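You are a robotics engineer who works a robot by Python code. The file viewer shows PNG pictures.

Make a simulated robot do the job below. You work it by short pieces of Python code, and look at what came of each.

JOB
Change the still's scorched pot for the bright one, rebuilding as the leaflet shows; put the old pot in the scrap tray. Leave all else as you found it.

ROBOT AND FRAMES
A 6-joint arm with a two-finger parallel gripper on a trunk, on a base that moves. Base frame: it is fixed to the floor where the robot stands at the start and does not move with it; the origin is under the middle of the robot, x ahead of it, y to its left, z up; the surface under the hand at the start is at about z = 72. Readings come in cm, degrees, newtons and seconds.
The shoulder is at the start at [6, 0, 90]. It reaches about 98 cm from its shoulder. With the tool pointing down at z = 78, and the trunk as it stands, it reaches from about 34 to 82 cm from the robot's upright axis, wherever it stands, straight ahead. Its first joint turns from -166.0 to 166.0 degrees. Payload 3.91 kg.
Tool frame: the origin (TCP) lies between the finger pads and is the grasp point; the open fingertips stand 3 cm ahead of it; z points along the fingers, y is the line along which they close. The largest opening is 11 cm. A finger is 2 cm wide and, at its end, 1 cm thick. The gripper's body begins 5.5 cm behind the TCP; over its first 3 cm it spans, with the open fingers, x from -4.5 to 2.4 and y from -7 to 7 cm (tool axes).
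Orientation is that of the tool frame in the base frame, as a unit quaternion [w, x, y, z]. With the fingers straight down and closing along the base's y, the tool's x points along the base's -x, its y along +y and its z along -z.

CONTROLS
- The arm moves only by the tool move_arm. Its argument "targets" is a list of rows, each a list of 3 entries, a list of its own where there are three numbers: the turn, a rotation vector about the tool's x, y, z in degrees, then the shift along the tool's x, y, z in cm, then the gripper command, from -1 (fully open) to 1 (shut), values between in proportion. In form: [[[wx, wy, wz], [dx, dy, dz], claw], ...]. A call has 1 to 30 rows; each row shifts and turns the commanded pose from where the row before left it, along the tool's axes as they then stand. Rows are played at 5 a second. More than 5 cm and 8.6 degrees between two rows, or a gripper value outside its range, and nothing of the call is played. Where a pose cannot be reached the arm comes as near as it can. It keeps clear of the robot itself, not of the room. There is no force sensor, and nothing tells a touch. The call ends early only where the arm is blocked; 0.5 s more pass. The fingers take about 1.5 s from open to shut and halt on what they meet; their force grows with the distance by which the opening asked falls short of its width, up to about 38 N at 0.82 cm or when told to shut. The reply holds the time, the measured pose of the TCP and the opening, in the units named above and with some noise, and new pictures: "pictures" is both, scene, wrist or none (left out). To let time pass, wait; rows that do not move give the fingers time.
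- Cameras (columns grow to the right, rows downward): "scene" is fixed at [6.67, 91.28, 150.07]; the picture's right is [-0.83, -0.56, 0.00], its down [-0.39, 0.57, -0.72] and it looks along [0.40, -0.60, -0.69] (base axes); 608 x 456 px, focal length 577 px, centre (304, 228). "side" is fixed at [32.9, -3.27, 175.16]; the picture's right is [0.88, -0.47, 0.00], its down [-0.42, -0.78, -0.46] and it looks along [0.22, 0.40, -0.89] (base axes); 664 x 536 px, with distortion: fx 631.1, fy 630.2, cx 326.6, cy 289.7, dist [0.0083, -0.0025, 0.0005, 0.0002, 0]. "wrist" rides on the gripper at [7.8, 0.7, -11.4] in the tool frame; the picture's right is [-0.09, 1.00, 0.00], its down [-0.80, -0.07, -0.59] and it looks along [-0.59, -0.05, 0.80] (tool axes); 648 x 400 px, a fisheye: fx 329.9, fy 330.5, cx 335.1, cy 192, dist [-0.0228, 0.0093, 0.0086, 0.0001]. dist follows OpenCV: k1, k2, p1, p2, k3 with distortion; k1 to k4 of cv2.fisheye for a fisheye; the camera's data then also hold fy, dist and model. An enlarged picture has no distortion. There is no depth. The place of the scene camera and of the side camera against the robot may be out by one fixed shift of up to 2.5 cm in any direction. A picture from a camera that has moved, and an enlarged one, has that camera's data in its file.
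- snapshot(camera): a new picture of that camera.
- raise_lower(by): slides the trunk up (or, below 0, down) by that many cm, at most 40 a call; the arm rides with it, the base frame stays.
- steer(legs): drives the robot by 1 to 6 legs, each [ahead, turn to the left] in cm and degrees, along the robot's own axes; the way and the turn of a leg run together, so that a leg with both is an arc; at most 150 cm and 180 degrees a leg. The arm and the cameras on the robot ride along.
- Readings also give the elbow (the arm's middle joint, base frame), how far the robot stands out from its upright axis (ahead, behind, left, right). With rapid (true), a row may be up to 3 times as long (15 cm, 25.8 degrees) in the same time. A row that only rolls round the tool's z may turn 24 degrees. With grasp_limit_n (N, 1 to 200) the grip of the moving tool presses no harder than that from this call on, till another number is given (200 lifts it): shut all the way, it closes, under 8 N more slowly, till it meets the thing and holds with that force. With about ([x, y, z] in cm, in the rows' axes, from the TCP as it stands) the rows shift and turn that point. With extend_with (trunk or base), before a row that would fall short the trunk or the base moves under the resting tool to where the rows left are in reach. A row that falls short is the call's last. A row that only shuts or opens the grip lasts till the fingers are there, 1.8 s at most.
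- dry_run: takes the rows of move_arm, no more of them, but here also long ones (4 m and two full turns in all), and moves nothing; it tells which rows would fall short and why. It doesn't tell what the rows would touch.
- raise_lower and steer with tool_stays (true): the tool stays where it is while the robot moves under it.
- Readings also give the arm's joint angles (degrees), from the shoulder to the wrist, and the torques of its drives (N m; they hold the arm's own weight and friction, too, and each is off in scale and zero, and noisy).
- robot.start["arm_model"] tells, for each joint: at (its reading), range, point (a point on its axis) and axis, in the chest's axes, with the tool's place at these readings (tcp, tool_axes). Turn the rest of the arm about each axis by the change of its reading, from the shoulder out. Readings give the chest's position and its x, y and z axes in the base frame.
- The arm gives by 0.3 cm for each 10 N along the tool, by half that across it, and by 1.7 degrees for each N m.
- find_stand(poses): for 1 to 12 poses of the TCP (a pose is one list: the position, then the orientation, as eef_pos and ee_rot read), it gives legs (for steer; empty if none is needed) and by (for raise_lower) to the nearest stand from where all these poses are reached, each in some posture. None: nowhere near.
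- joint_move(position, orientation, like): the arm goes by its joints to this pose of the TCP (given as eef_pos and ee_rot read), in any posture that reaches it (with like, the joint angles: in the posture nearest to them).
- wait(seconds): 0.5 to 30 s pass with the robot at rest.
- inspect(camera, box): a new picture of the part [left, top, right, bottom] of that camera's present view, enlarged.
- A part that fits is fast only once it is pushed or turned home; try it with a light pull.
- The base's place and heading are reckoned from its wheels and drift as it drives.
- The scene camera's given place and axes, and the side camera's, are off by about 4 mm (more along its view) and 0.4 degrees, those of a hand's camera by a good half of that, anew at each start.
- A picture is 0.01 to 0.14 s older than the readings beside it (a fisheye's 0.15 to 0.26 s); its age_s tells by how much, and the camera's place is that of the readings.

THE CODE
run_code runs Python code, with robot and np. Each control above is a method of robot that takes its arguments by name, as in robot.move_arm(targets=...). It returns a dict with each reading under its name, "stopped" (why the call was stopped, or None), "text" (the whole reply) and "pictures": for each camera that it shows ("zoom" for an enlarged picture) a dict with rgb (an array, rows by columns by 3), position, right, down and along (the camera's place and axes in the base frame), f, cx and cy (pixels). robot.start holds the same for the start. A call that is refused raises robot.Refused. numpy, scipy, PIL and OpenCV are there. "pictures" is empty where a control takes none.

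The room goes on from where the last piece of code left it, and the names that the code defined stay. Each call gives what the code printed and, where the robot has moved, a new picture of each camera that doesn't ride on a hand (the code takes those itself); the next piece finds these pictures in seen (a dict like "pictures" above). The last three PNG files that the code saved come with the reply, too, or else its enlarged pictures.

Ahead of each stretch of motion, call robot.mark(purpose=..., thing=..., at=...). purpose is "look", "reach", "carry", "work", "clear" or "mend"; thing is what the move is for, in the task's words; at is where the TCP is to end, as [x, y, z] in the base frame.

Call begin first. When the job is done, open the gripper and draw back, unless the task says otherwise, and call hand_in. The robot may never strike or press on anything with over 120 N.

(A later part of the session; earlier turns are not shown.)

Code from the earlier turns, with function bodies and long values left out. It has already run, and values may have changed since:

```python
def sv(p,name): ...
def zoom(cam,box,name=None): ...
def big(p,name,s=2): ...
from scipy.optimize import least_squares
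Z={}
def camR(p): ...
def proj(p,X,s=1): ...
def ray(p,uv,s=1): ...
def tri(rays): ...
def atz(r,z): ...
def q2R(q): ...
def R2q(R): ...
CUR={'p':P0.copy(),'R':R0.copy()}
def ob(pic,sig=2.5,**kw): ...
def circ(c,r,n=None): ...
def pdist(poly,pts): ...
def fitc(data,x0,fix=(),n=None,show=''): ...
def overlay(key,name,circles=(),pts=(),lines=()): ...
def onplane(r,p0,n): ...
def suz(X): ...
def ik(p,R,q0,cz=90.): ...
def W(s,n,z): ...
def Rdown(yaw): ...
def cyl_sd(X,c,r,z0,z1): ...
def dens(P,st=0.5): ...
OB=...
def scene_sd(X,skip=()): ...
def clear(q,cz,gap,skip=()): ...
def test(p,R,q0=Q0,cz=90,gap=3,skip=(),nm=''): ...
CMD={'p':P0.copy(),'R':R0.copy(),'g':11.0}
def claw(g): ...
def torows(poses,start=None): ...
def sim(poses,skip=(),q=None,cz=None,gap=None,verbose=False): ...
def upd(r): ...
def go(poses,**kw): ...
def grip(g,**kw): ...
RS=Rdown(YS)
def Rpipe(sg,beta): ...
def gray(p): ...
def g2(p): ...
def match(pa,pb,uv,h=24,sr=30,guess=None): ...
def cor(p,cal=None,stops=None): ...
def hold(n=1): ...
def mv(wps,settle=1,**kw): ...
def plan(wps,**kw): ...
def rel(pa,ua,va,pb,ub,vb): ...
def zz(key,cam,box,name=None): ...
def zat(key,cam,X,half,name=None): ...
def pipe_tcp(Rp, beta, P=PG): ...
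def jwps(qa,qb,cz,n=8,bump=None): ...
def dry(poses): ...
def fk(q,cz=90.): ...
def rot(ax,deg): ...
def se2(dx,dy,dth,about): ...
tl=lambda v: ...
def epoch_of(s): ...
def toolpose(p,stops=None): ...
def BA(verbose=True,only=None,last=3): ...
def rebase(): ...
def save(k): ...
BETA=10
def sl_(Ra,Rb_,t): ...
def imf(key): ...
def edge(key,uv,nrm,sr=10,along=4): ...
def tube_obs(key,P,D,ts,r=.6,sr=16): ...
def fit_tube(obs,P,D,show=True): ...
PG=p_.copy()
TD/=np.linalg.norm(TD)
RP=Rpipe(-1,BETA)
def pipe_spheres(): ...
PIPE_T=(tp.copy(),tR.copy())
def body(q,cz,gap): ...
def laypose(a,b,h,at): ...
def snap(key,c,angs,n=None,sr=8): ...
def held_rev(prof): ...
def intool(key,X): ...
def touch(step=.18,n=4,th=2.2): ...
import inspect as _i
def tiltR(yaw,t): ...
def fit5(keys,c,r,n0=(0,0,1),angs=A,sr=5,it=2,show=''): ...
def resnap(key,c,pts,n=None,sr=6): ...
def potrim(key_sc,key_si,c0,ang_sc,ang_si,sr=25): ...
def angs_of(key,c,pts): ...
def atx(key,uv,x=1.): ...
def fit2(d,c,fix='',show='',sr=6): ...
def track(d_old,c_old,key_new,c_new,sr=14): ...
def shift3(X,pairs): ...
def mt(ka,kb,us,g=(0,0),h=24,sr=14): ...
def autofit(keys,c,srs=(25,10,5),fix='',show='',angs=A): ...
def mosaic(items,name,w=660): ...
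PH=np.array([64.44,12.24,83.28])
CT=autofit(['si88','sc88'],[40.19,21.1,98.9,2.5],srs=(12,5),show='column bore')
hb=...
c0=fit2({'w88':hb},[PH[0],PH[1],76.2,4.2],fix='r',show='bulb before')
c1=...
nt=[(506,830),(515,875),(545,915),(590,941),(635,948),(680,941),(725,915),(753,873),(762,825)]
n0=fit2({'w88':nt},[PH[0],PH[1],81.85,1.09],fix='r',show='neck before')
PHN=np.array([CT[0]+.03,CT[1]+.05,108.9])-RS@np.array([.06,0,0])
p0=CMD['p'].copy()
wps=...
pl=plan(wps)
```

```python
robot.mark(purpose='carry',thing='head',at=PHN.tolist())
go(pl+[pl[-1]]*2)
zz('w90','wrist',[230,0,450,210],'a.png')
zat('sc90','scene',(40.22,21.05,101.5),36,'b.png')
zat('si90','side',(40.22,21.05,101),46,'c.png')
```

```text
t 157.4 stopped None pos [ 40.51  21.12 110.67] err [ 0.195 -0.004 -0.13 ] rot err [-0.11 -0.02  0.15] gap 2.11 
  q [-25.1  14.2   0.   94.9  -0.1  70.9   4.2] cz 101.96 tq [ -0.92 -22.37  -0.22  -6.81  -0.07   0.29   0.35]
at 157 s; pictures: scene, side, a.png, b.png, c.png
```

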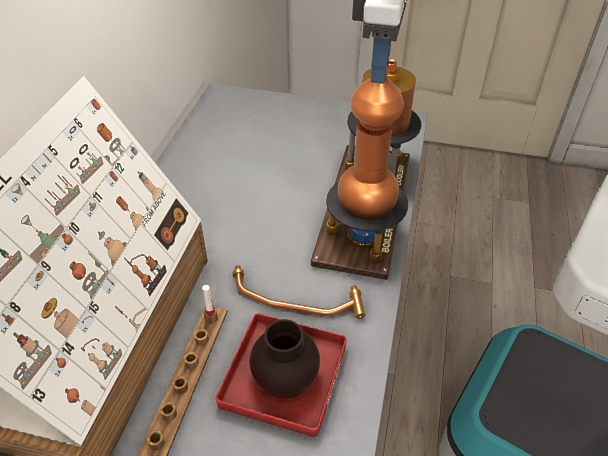

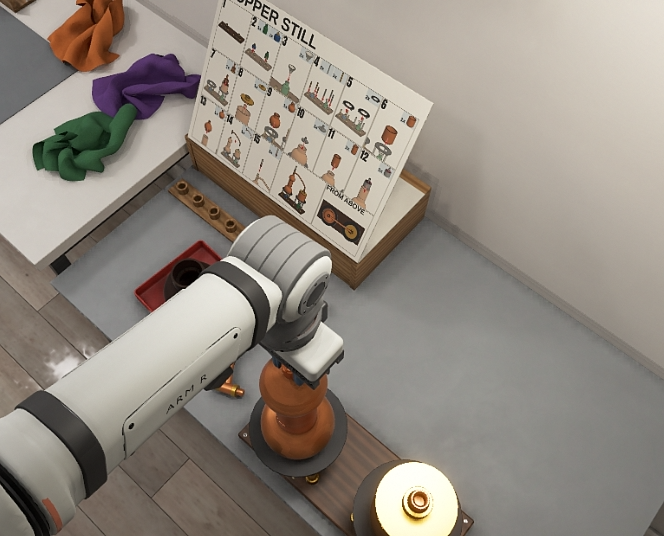

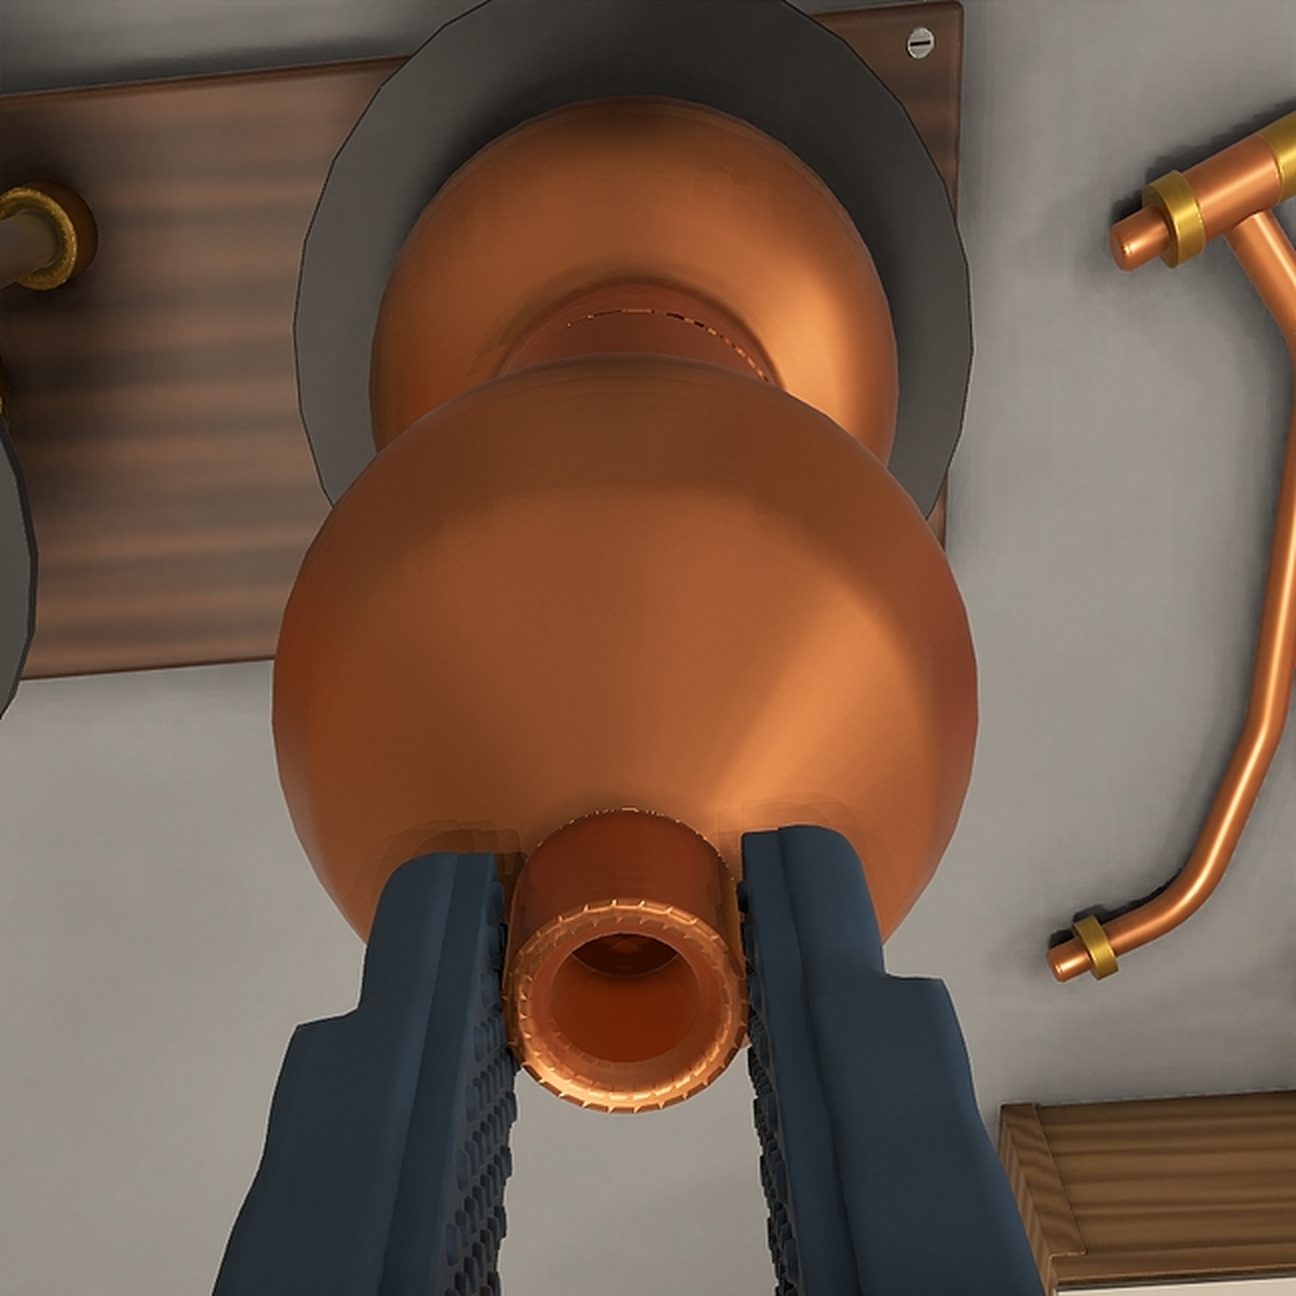

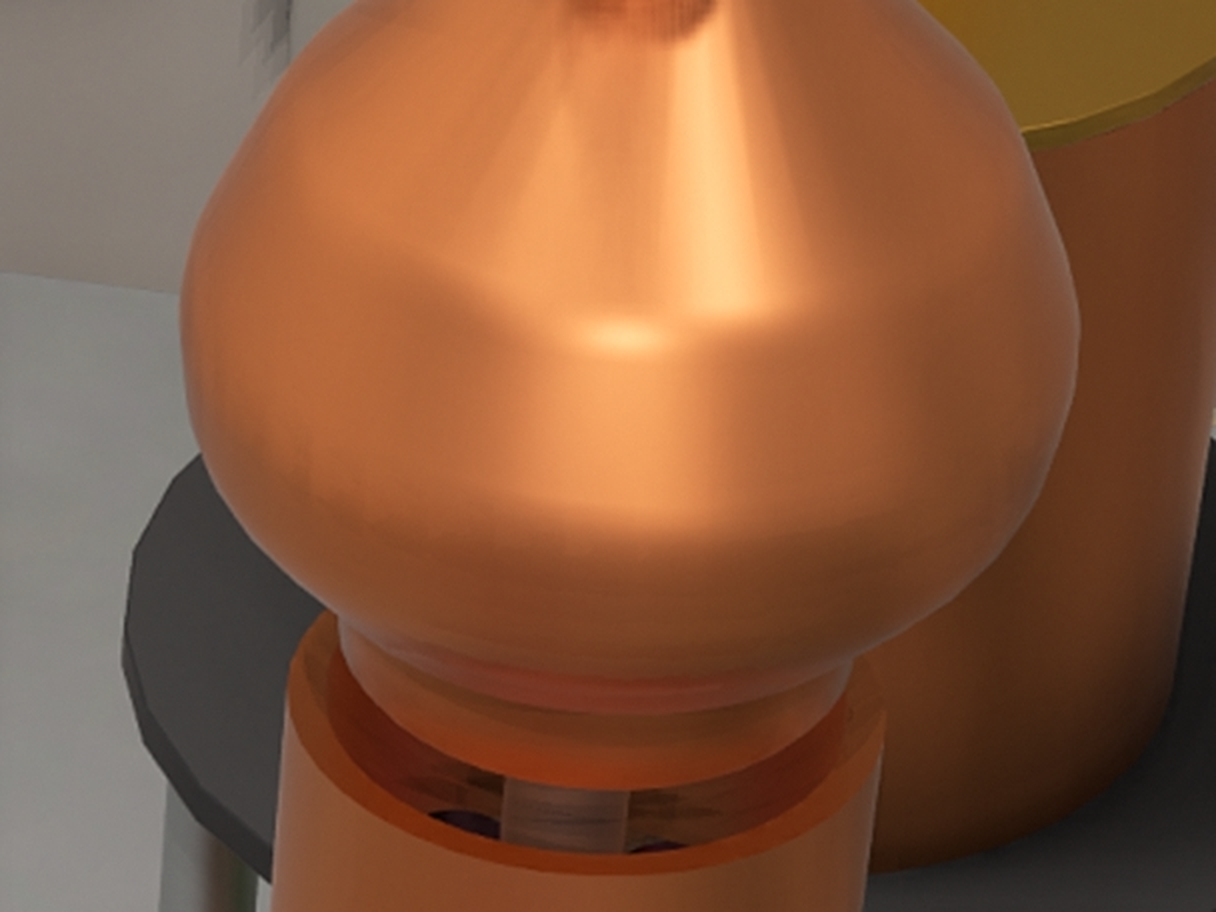

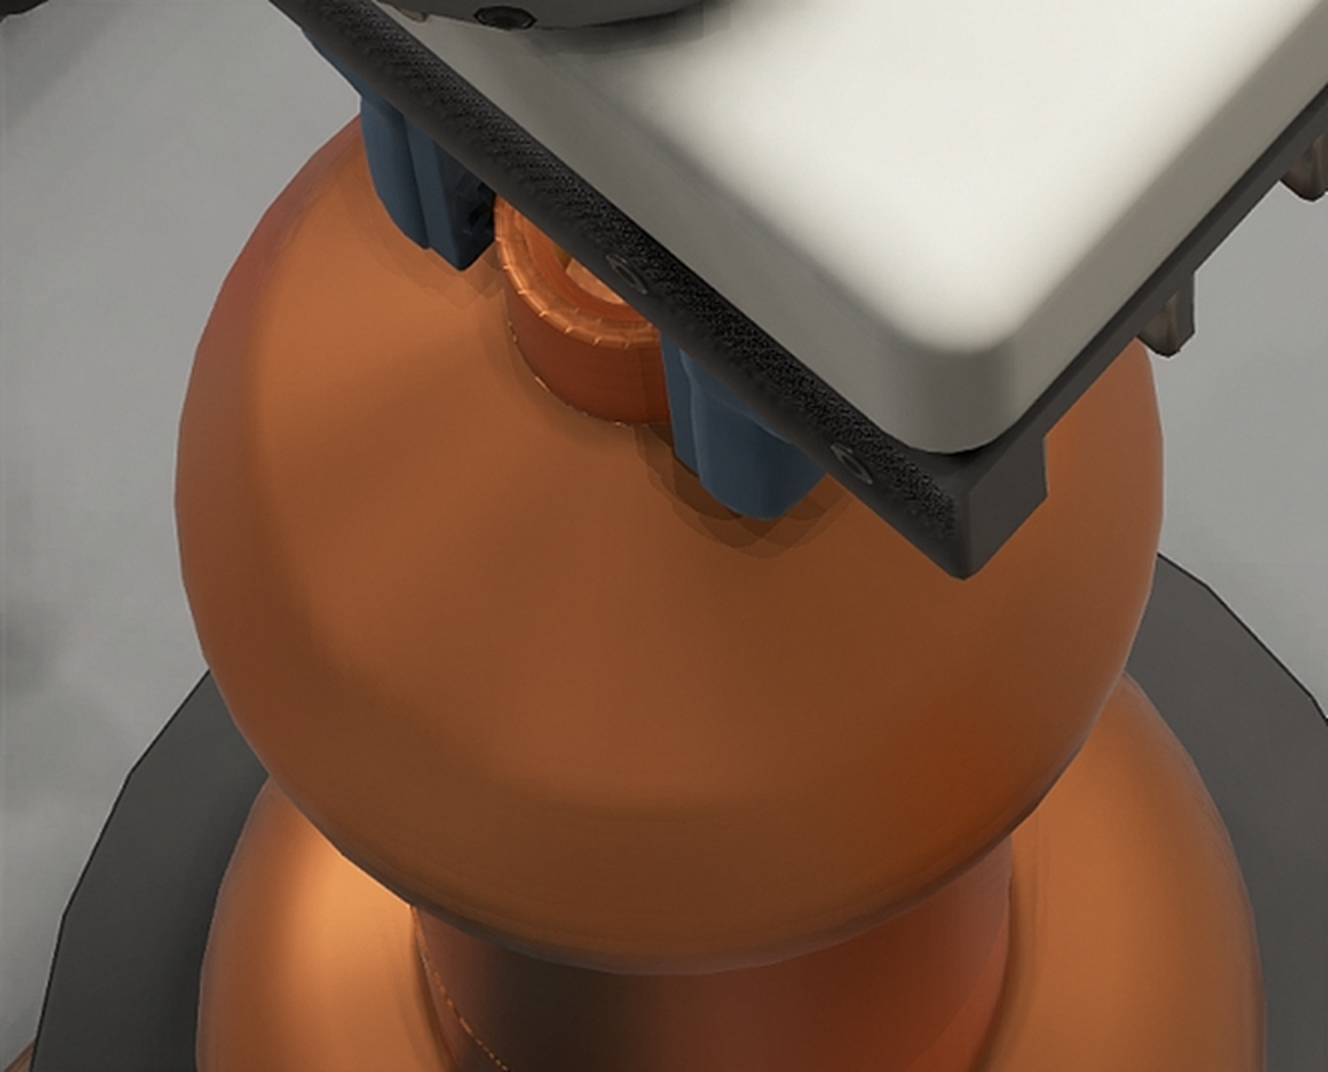

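```python
def fitrev(items,x0,sr=6,tilt=.4,show=''):
    """items: (key,dz,r,pts) circles on one axis; x0 = base point"""
    x=np.r_[x0,0,0.]
    def geo(x,dz):
        n=np.r_[np.radians(x[3:]),1]; n/=np.linalg.norm(n); return x[:3]+n*dz,n
    for it in range(2):
        its=items if it==0 else [(k,dz,r,resnap(k,[*geo(x,dz)[0],r],p,sr=sr)) for k,dz,r,p in items]
        def parts(x): return [pdist(proj(cor(Z[k]),circ(geo(x,dz)[0],r,geo(x,dz)[1]),2),p) for k,dz,r,p in its]
        s=least_squares(lambda x:np.r_[np.concatenate(parts(x))/2,x[3:]/tilt],x+[0,0,0,1e-3,1e-3],loss='soft_l1',diff_step=None,x_scale=[.1,.1,.1,1,1]); x=s.x
    print(show,x,[round(float(np.sqrt(np.mean(p**2))),1) for p in parts(x)]); return x
sp=[(342,655),(360,688),(400,727),(450,758),(510,778),(570,787),(630,789),(690,782),(750,766),(800,738),(835,706)]
bu=[(175,500),(182,410),(205,325),(250,240),(300,175),(350,128),(185,590),(215,680),(265,772),(330,843),(410,903),(500,948),(600,970),(680,973),(780,958),(880,925),(970,872),(1040,800),(1100,715),(1140,630),(1161,530),(1162,440)]
nb=[(512,330),(540,380),(580,410),(620,423),(660,423)]
ntp=[(497,215),(497,245),(510,285),(540,320),(580,342),(620,350),(655,347)]
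x=fitrev([('sc90',0,2.42,sp),('si90',3.5,4.2,bu),('si90',8.07,1.09,nb),('si90',9.8,1.09,ntp)],[40.25,21.05,99.5],show='head')
x2=fitrev([('sc90',0,2.42,sp),('si90',3.5,4.2,bu)],[40.25,21.05,99.5],show='head (spigot, bulb)')
print(fit2({'si90':bu},[x[0],x[1],x[2]+3.5,4.2],fix='z'))
bo={'sc90':[(326,695),(340,738),(380,785),(440,822),(510,845),(590,854),(670,850),(740,833),(800,800),(838,762)]}
print(fit2(bo,CT,fix='zr',show='bore'),CT)
print('need',CT[:3]-x[:3])
overlay('sc90','b.png',circles=[CT,[*x[:3],2.42],[x[0],x[1],x[2]+1.2,2.85]])
```

```text
head [40.266 20.902 99.485  0.014  0.135] [1.6, 5.4, 2.1, 2.2]
head (spigot, bulb) [40.269 20.915 99.485  0.013 -0.08 ] [1.8, 5.3]
 raw [ 40.25   20.898 102.985   4.166] rms px 3.8
 [ 40.253  20.902 102.985   4.173] rms px 4.6
[ 40.253  20.902 102.985   4.173]
bore raw [40.199 21.052 98.908  2.491] rms px 1.3
bore [40.184 21.056 98.908  2.491] rms px 1.6
[40.184 21.056 98.908  2.491] [40.229 21.053 98.908  2.491]
need [-0.037  0.151 -0.577]
at 157 s; pictures: b.png
```

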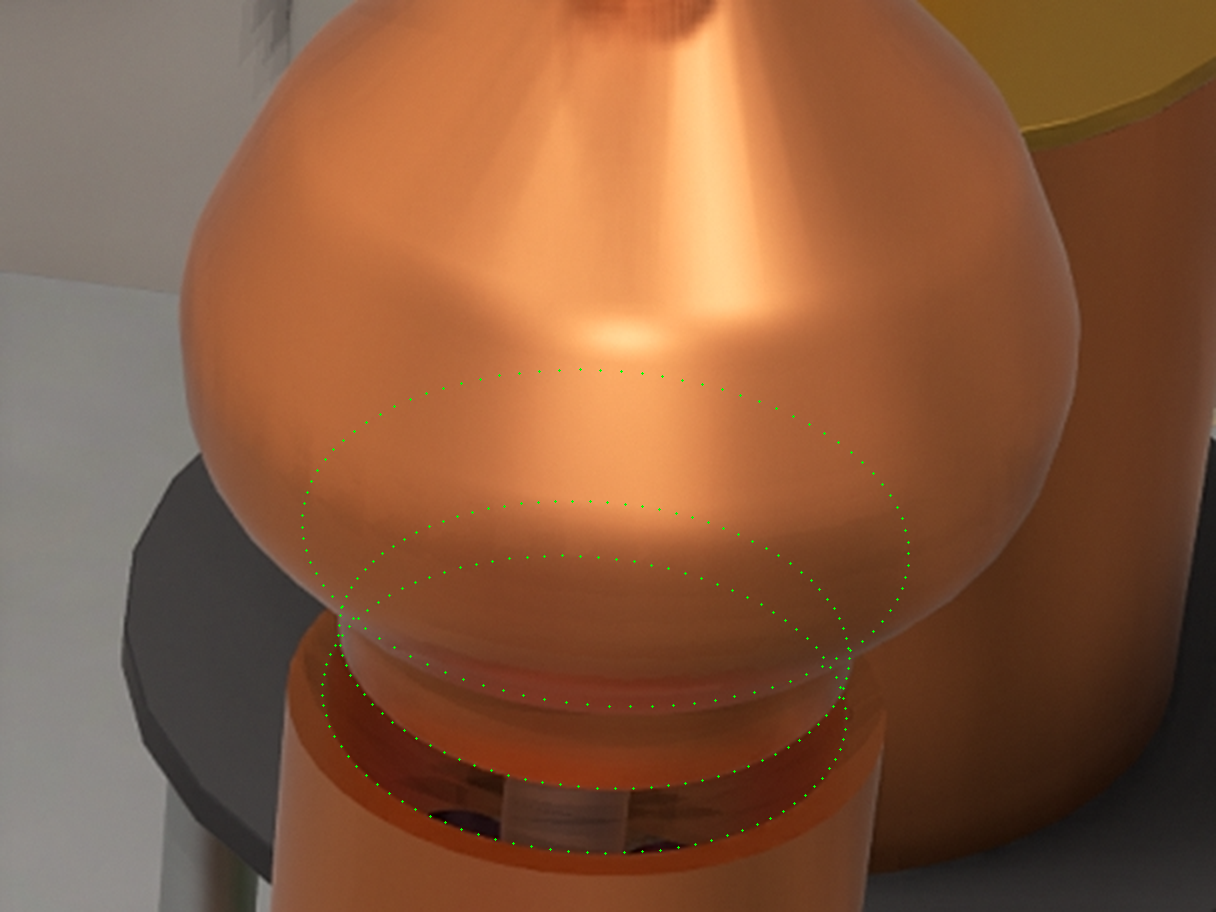

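```python
p0=CMD['p'].copy(); dl=np.array([-.04,.13,0])
go([(p0+dl*.8+[0,0,-.18],RS,0),(p0+dl+[0,0,-.38],RS,0),(p0+dl+[0,0,-.38],RS,0)])
zat('sc91','scene',(40.22,21.05,101.5),36,'b.png')
zat('si91','side',(40.22,21.05,101),46)
def refit(items,x,keymap,xg,srs=(20,8,5),show=''):
    angs=[angs_of(k,[x[0],x[1],x[2]+dz,r],p) for k,dz,r,p in items]; xg=np.array(xg[:3],float)
    for s_ in srs:
        its=[(keymap[k],dz,r,snap(keymap[k],[xg[0],xg[1],xg[2]+dz,r],a,sr=s_)) for (k,dz,r,p),a in zip(items,angs)]
        s=least_squares(lambda v:np.concatenate([pdist(proj(cor(Z[k]),circ(v+[0,0,dz],r),2),p) for k,dz,r,p in its]),xg,loss='cauchy',f_scale=3,diff_step=1e-6); xg=s.x
    print(show,xg,'median',np.median(np.abs(s.fun)).round(1)); return xg
HI=[('sc90',0,2.42,sp),('si90',3.5,4.19,bu),('si90',9.8,1.09,ntp)]
xa=refit(HI,x,{'sc90':'sc90','si90':'si90'},x,srs=(6,5),show='before')
xb=refit(HI,x,{'sc90':'sc91','si90':'si91'},x[:3]+dl+[0,0,-.42],show='now'); print('need',CT[:3]-xb)
overlay('sc91','b.png',circles=[CT,[*xb,2.42]])
```

```text
t 158.2 stopped None pos [ 40.37  21.24 110.54] err [ 0.095 -0.014  0.12 ] rot err [-0.11 -0.02  0.26] gap 2.11 
  q [-25.3  14.3   0.   95.2  -0.2  70.4   4.4] cz 101.96 tq [ -0.93 -21.59  -0.08  -6.66  -0.1    0.18   0.33]
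before [40.273 20.918 99.488] median 2.0
now [40.203 21.152 99.19 ] median 2.2
need [ 0.026 -0.1   -0.283]
at 158 s; pictures: scene, side, b.png
```

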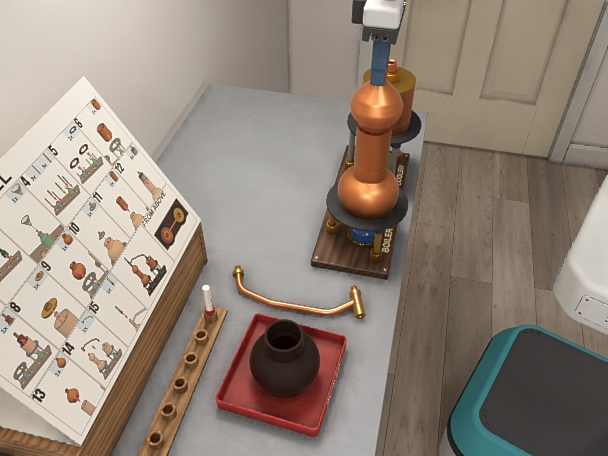

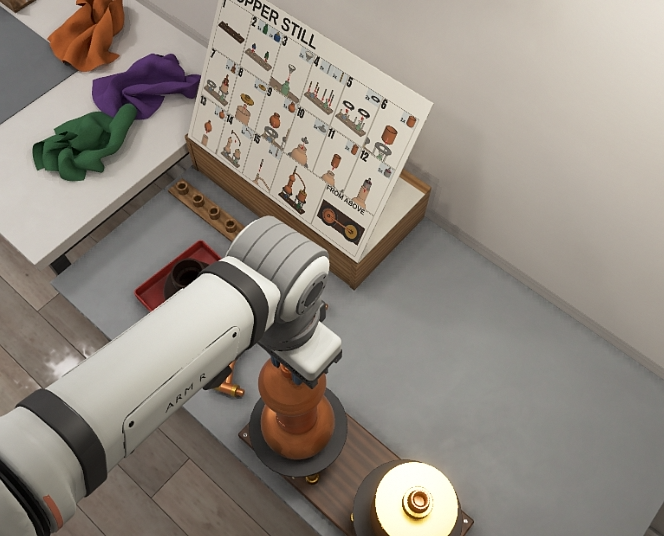

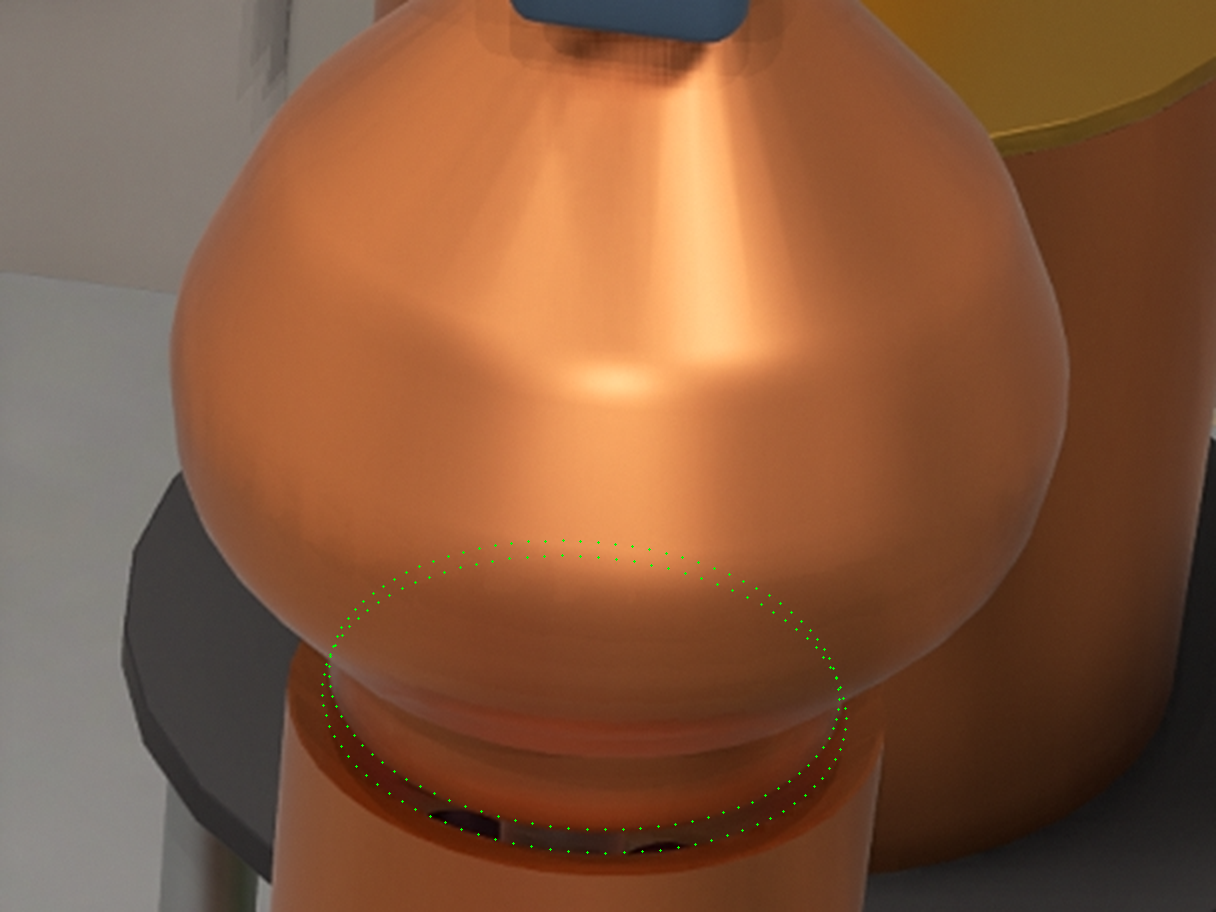

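```python
p0=CMD['p'].copy(); dl=np.array([.015,-.06,0])
go([(p0+dl+[0,0,-.18],RS,0)]*2)
zat('sc92','scene',(40.22,21.05,101.5),36,'b.png')
zat('si92','side',(40.22,21.05,101),46)
xc=refit(HI,x,{'sc90':'sc92','si90':'si92'},xb+dl+[0,0,-.2],show='now'); print('need',CT[:3]-xc)
overlay('sc92','b.png',circles=[CT,[*xc,2.42]])
```

```text
t 158.7 stopped None pos [ 40.48  21.26 110.18] err [ 0.19   0.066 -0.06 ] rot err [ 0.02 -0.11  0.04] gap 2.11 
  q [-25.3  14.4   0.   95.4  -0.2  70.1   4.4] cz 101.96 tq [ -1.03 -21.34  -0.66  -6.75  -0.16   0.14   0.33]
now [40.25  21.168 99.007] median 2.3
need [-0.021 -0.116 -0.099]
at 159 s; pictures: scene, side, b.png
```

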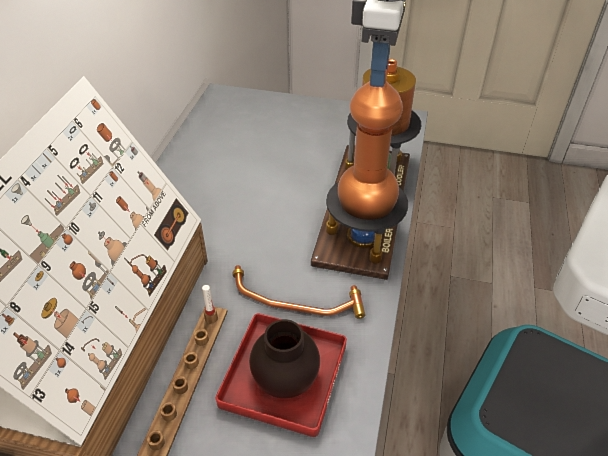

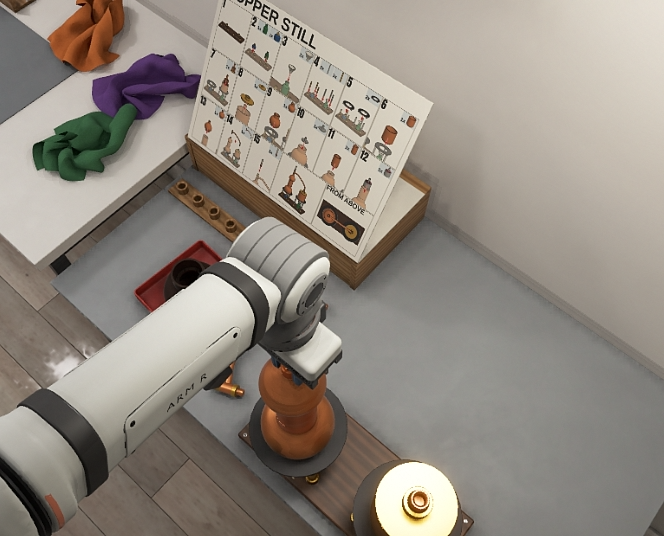

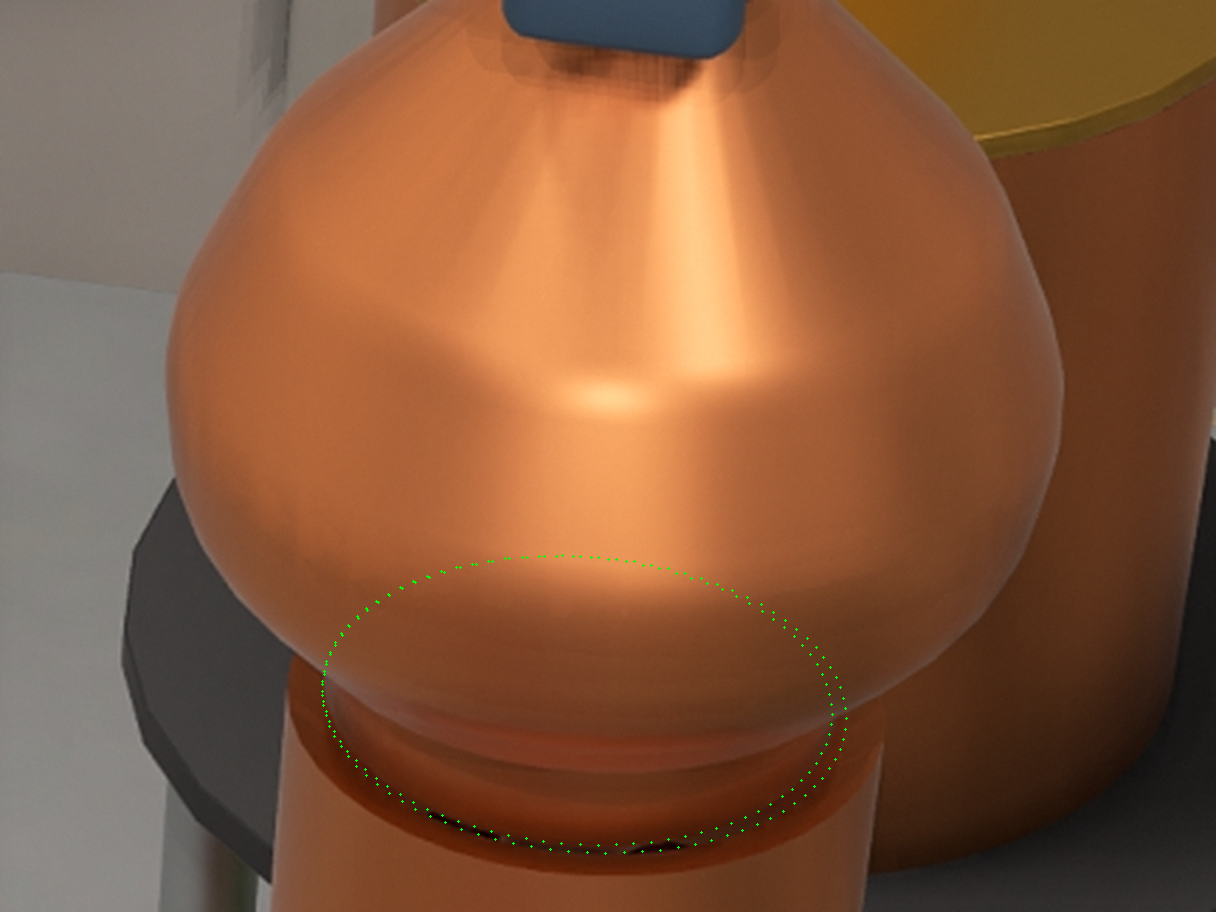

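```python
p0=CMD['p'].copy(); dl=np.array([-.025,-.075,0])
go([(p0+dl+[0,0,-.02],RS,0)]*2)
zat('sc93','scene',(40.22,21.05,101.5),36,'b.png')
zat('si93','side',(40.22,21.05,101),46)
xd=refit(HI,x,{'sc90':'sc93','si90':'si93'},xc+dl,show='now'); print('need',CT[:3]-xd)
overlay('sc93','b.png',circles=[CT,[*xd,2.42]])
```

```text
t 159.2 stopped None pos [ 40.47  21.09 110.11] err [ 0.205 -0.029 -0.11 ] rot err [ 0.02 -0.11  0.04] gap 2.11 
  q [-25.2  14.4   0.   95.6  -0.1  70.    4.3] cz 101.96 tq [ -1.   -21.83  -0.13  -7.07  -0.03   0.23   0.36]
now [40.249 21.049 98.826] median 2.4
need [-0.02   0.003  0.082]
at 159 s; pictures: scene, side, b.png
```

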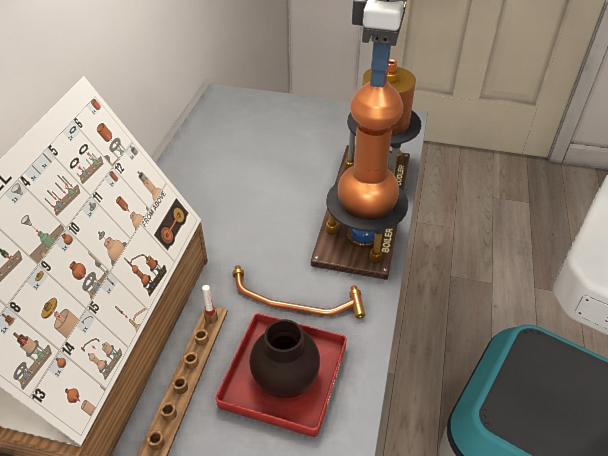

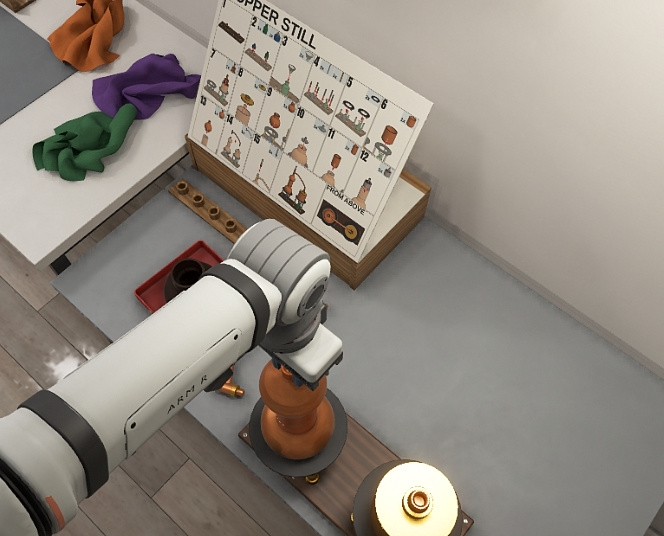

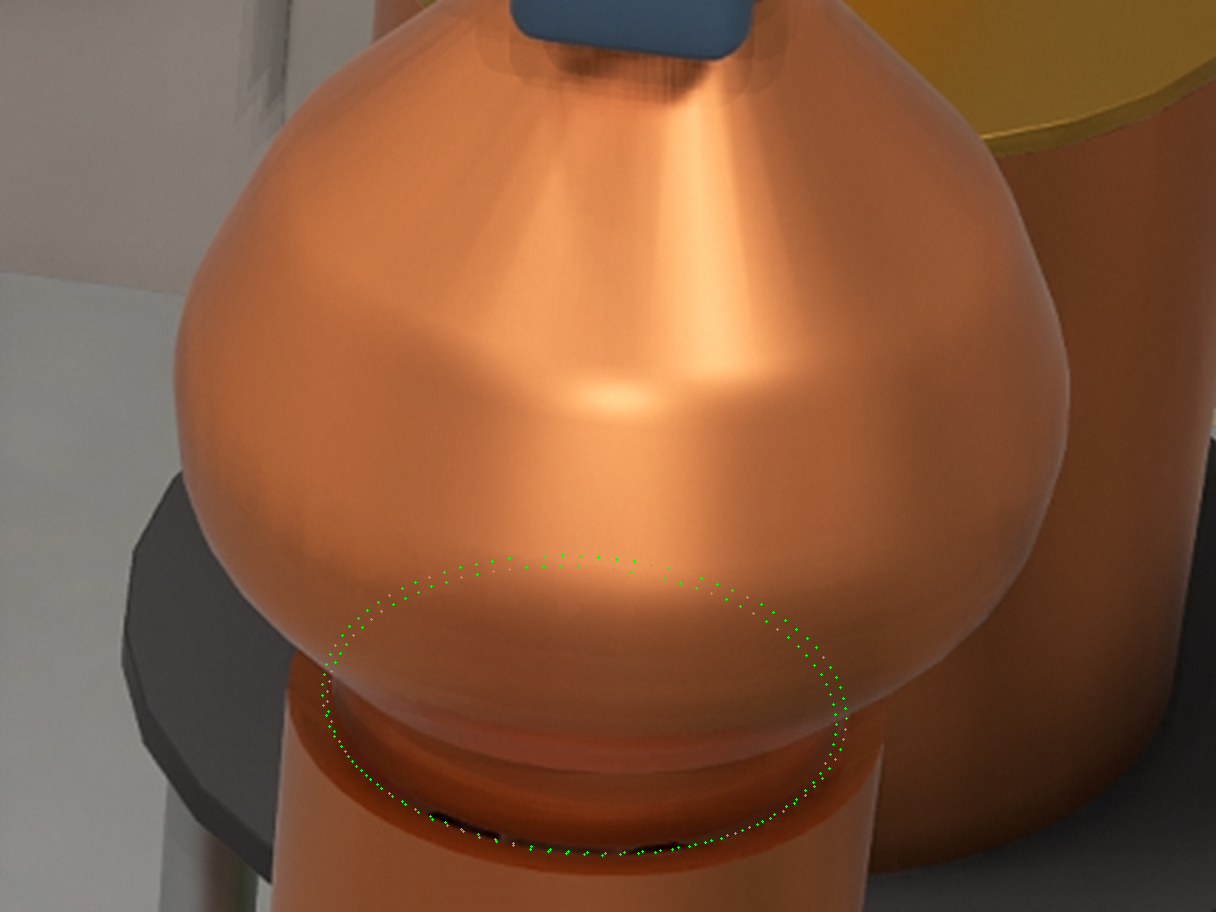

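```python
p0=CMD['p'].copy(); t0=CUR['tq'][1]
go([(p0+[0,0,-z],RS,0) for z in (.25,.55,.85)]); print(CUR['tq'][1]-t0)
if CUR['tq'][1]-t0<2.2:
    go([(p0+[0,0,-z],RS,0) for z in (1.1,1.3,1.3)]); print(CUR['tq'][1]-t0)
zat('sc94','scene',(40.22,21.05,101.5),36,'b.png')
zat('si94','side',(40.22,21.05,101),46)
zz('w94','wrist',[230,0,450,210],'a.png')
```

```text
t 160.2 stopped None pos [ 40.37  21.29 109.32] err [ 0.105  0.171 -0.05 ] rot err [-0.11 -0.02  0.04] gap 2.11 
  q [-25.3  14.5   0.   96.6  -0.2  68.8   4.4] cz 101.96 tq [ -1.3  -21.88  -0.37  -6.86  -0.19   0.24   0.4 ]
-0.05000000000000071
t 160.8 stopped None pos [ 40.36  21.18 108.91] err [ 0.095  0.061 -0.01 ] rot err [ 0.02 -0.11  0.04] gap 2.11 
  q [-25.3  14.7   0.   96.9  -0.1  68.3   4.4] cz 101.96 tq [ -1.38 -20.43  -0.19  -6.2   -0.26   0.15   0.47]
1.3999999999999986
at 161 s; pictures: scene, side, b.png, a.png
```

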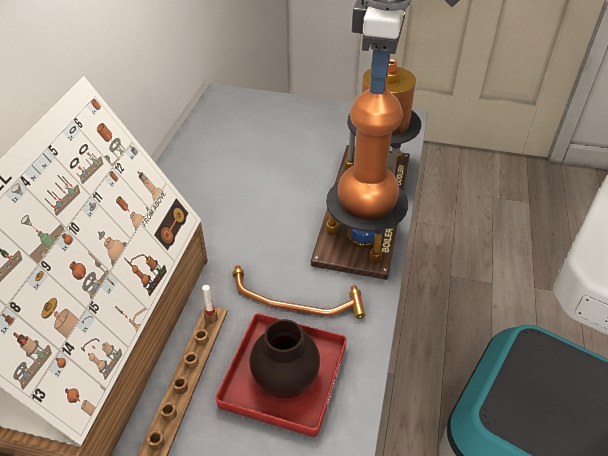

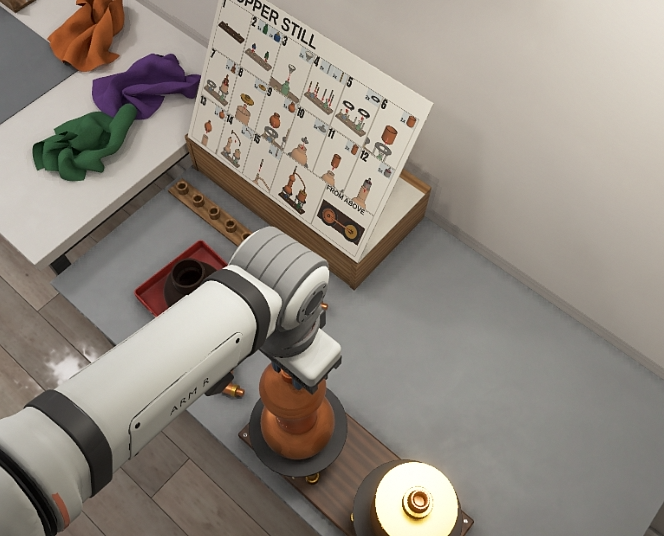

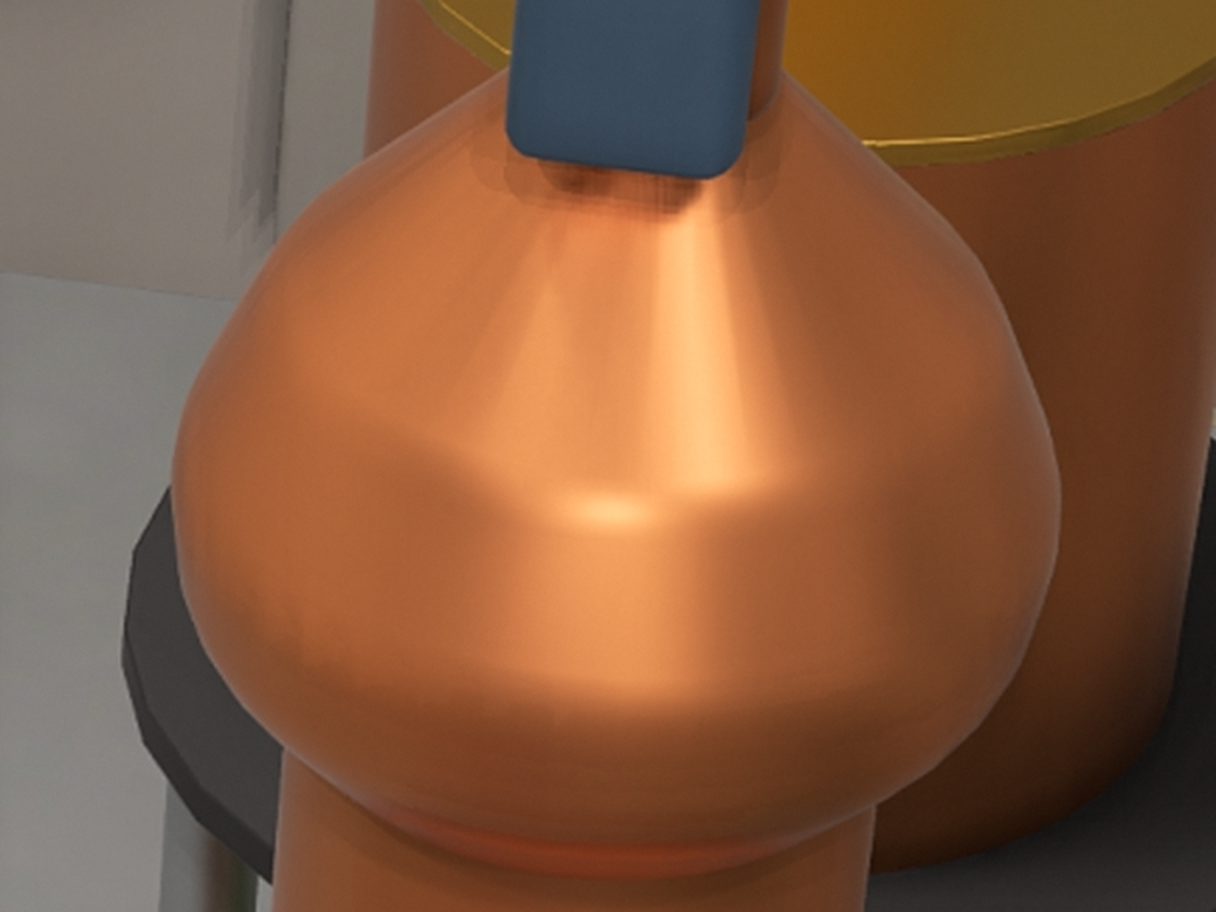

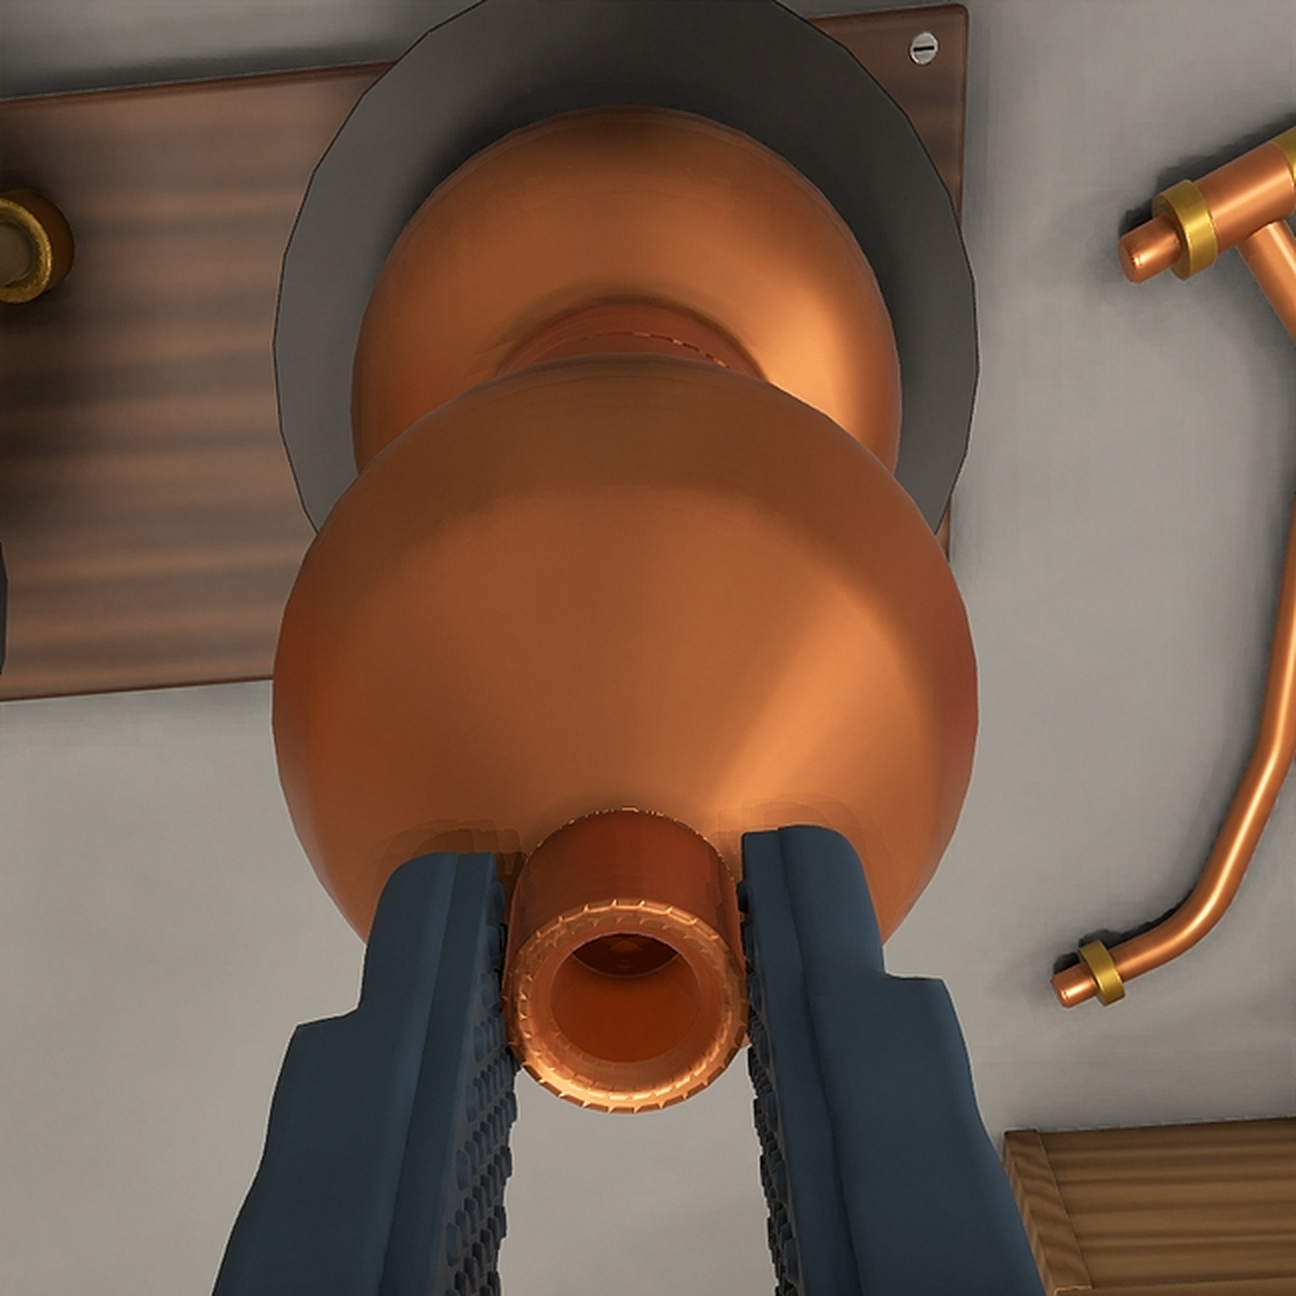

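```python
robot.mark(purpose='work',thing='head',at=(CMD['p']+[0,0,-.14]).tolist())
t0=CUR['tq'][1]; go([(CMD['p']+[0,0,-.14],RS,0)]); print(CUR['tq'][1]-t0); save('head_on2')
zat('sc95','scene',(40.22,21.05,101.5),36)
print([m[3]-m[2] for m in mt('sc94','sc95',[(520,150),(735,170),(200,380),(1000,310)],h=30)])
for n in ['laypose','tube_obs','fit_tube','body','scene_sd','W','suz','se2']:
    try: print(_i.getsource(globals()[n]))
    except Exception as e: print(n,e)
print('PIPE_T',PIPE_T); print('PG',PG,'TD',TD,'RP',RP,'BETA',BETA)
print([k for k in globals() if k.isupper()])
```

```text
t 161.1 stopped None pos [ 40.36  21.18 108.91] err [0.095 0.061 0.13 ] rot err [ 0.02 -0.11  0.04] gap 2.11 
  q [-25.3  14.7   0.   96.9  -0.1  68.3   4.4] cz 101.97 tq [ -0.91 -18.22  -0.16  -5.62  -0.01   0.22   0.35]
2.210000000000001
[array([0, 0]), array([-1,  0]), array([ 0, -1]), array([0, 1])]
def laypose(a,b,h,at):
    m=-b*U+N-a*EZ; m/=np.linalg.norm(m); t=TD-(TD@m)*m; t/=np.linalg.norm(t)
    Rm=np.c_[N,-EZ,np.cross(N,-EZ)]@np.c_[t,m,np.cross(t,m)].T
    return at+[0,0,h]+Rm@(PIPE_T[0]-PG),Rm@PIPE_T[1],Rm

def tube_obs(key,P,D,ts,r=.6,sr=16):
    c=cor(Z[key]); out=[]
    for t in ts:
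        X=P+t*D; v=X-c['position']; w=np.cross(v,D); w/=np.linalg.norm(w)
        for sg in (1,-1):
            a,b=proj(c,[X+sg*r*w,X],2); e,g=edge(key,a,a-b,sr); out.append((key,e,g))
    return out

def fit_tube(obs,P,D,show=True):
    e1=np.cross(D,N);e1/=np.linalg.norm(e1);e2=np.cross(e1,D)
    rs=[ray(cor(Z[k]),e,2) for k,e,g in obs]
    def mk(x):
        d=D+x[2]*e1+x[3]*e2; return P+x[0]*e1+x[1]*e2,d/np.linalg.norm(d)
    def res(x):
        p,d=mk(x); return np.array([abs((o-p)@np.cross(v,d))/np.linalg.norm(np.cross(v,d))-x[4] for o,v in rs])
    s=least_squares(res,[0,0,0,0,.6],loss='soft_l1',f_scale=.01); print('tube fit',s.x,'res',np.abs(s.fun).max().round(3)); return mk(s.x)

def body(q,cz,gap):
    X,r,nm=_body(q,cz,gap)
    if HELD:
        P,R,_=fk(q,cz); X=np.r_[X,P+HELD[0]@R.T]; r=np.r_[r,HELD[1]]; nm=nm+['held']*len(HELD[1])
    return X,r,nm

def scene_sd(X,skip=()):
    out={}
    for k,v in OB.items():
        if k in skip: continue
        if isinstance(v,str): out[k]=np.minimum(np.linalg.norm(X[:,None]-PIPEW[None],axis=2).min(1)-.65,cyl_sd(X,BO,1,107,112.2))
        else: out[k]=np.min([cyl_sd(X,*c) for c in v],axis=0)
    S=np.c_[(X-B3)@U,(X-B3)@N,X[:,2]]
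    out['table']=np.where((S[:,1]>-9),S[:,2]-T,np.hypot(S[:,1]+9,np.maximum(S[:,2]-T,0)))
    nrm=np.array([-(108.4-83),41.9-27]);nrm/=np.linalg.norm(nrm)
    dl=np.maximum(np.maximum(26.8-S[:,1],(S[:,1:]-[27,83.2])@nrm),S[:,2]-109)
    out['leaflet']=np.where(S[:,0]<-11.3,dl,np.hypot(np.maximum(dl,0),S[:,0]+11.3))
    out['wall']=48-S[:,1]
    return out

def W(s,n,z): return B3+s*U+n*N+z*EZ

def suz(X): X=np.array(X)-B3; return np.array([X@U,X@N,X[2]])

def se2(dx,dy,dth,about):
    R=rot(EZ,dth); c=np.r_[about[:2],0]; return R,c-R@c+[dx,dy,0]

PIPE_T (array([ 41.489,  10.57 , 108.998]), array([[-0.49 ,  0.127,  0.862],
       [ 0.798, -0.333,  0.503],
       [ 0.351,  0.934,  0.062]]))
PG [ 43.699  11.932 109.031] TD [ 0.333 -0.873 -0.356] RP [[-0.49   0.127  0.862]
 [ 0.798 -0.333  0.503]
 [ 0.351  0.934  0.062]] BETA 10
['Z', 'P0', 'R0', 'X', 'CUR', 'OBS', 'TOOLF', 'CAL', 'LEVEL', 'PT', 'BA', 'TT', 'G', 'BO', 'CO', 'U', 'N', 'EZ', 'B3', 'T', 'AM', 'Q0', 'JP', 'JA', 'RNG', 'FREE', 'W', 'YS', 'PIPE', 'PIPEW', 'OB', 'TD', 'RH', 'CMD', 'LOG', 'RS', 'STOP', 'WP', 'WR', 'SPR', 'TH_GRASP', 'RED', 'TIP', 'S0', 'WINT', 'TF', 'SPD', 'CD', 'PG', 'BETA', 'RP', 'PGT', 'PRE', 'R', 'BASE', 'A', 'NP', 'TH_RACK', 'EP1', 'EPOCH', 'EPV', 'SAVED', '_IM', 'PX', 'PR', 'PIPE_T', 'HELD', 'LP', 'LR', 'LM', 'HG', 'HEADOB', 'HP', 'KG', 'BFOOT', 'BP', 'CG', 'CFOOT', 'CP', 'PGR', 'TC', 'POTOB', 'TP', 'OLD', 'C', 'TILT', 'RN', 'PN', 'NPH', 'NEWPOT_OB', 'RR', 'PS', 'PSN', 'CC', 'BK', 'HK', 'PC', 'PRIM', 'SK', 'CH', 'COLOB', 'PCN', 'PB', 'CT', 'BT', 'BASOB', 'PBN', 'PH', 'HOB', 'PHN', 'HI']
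at 161 s; pictures: scene, side, 379_zoom.png
```

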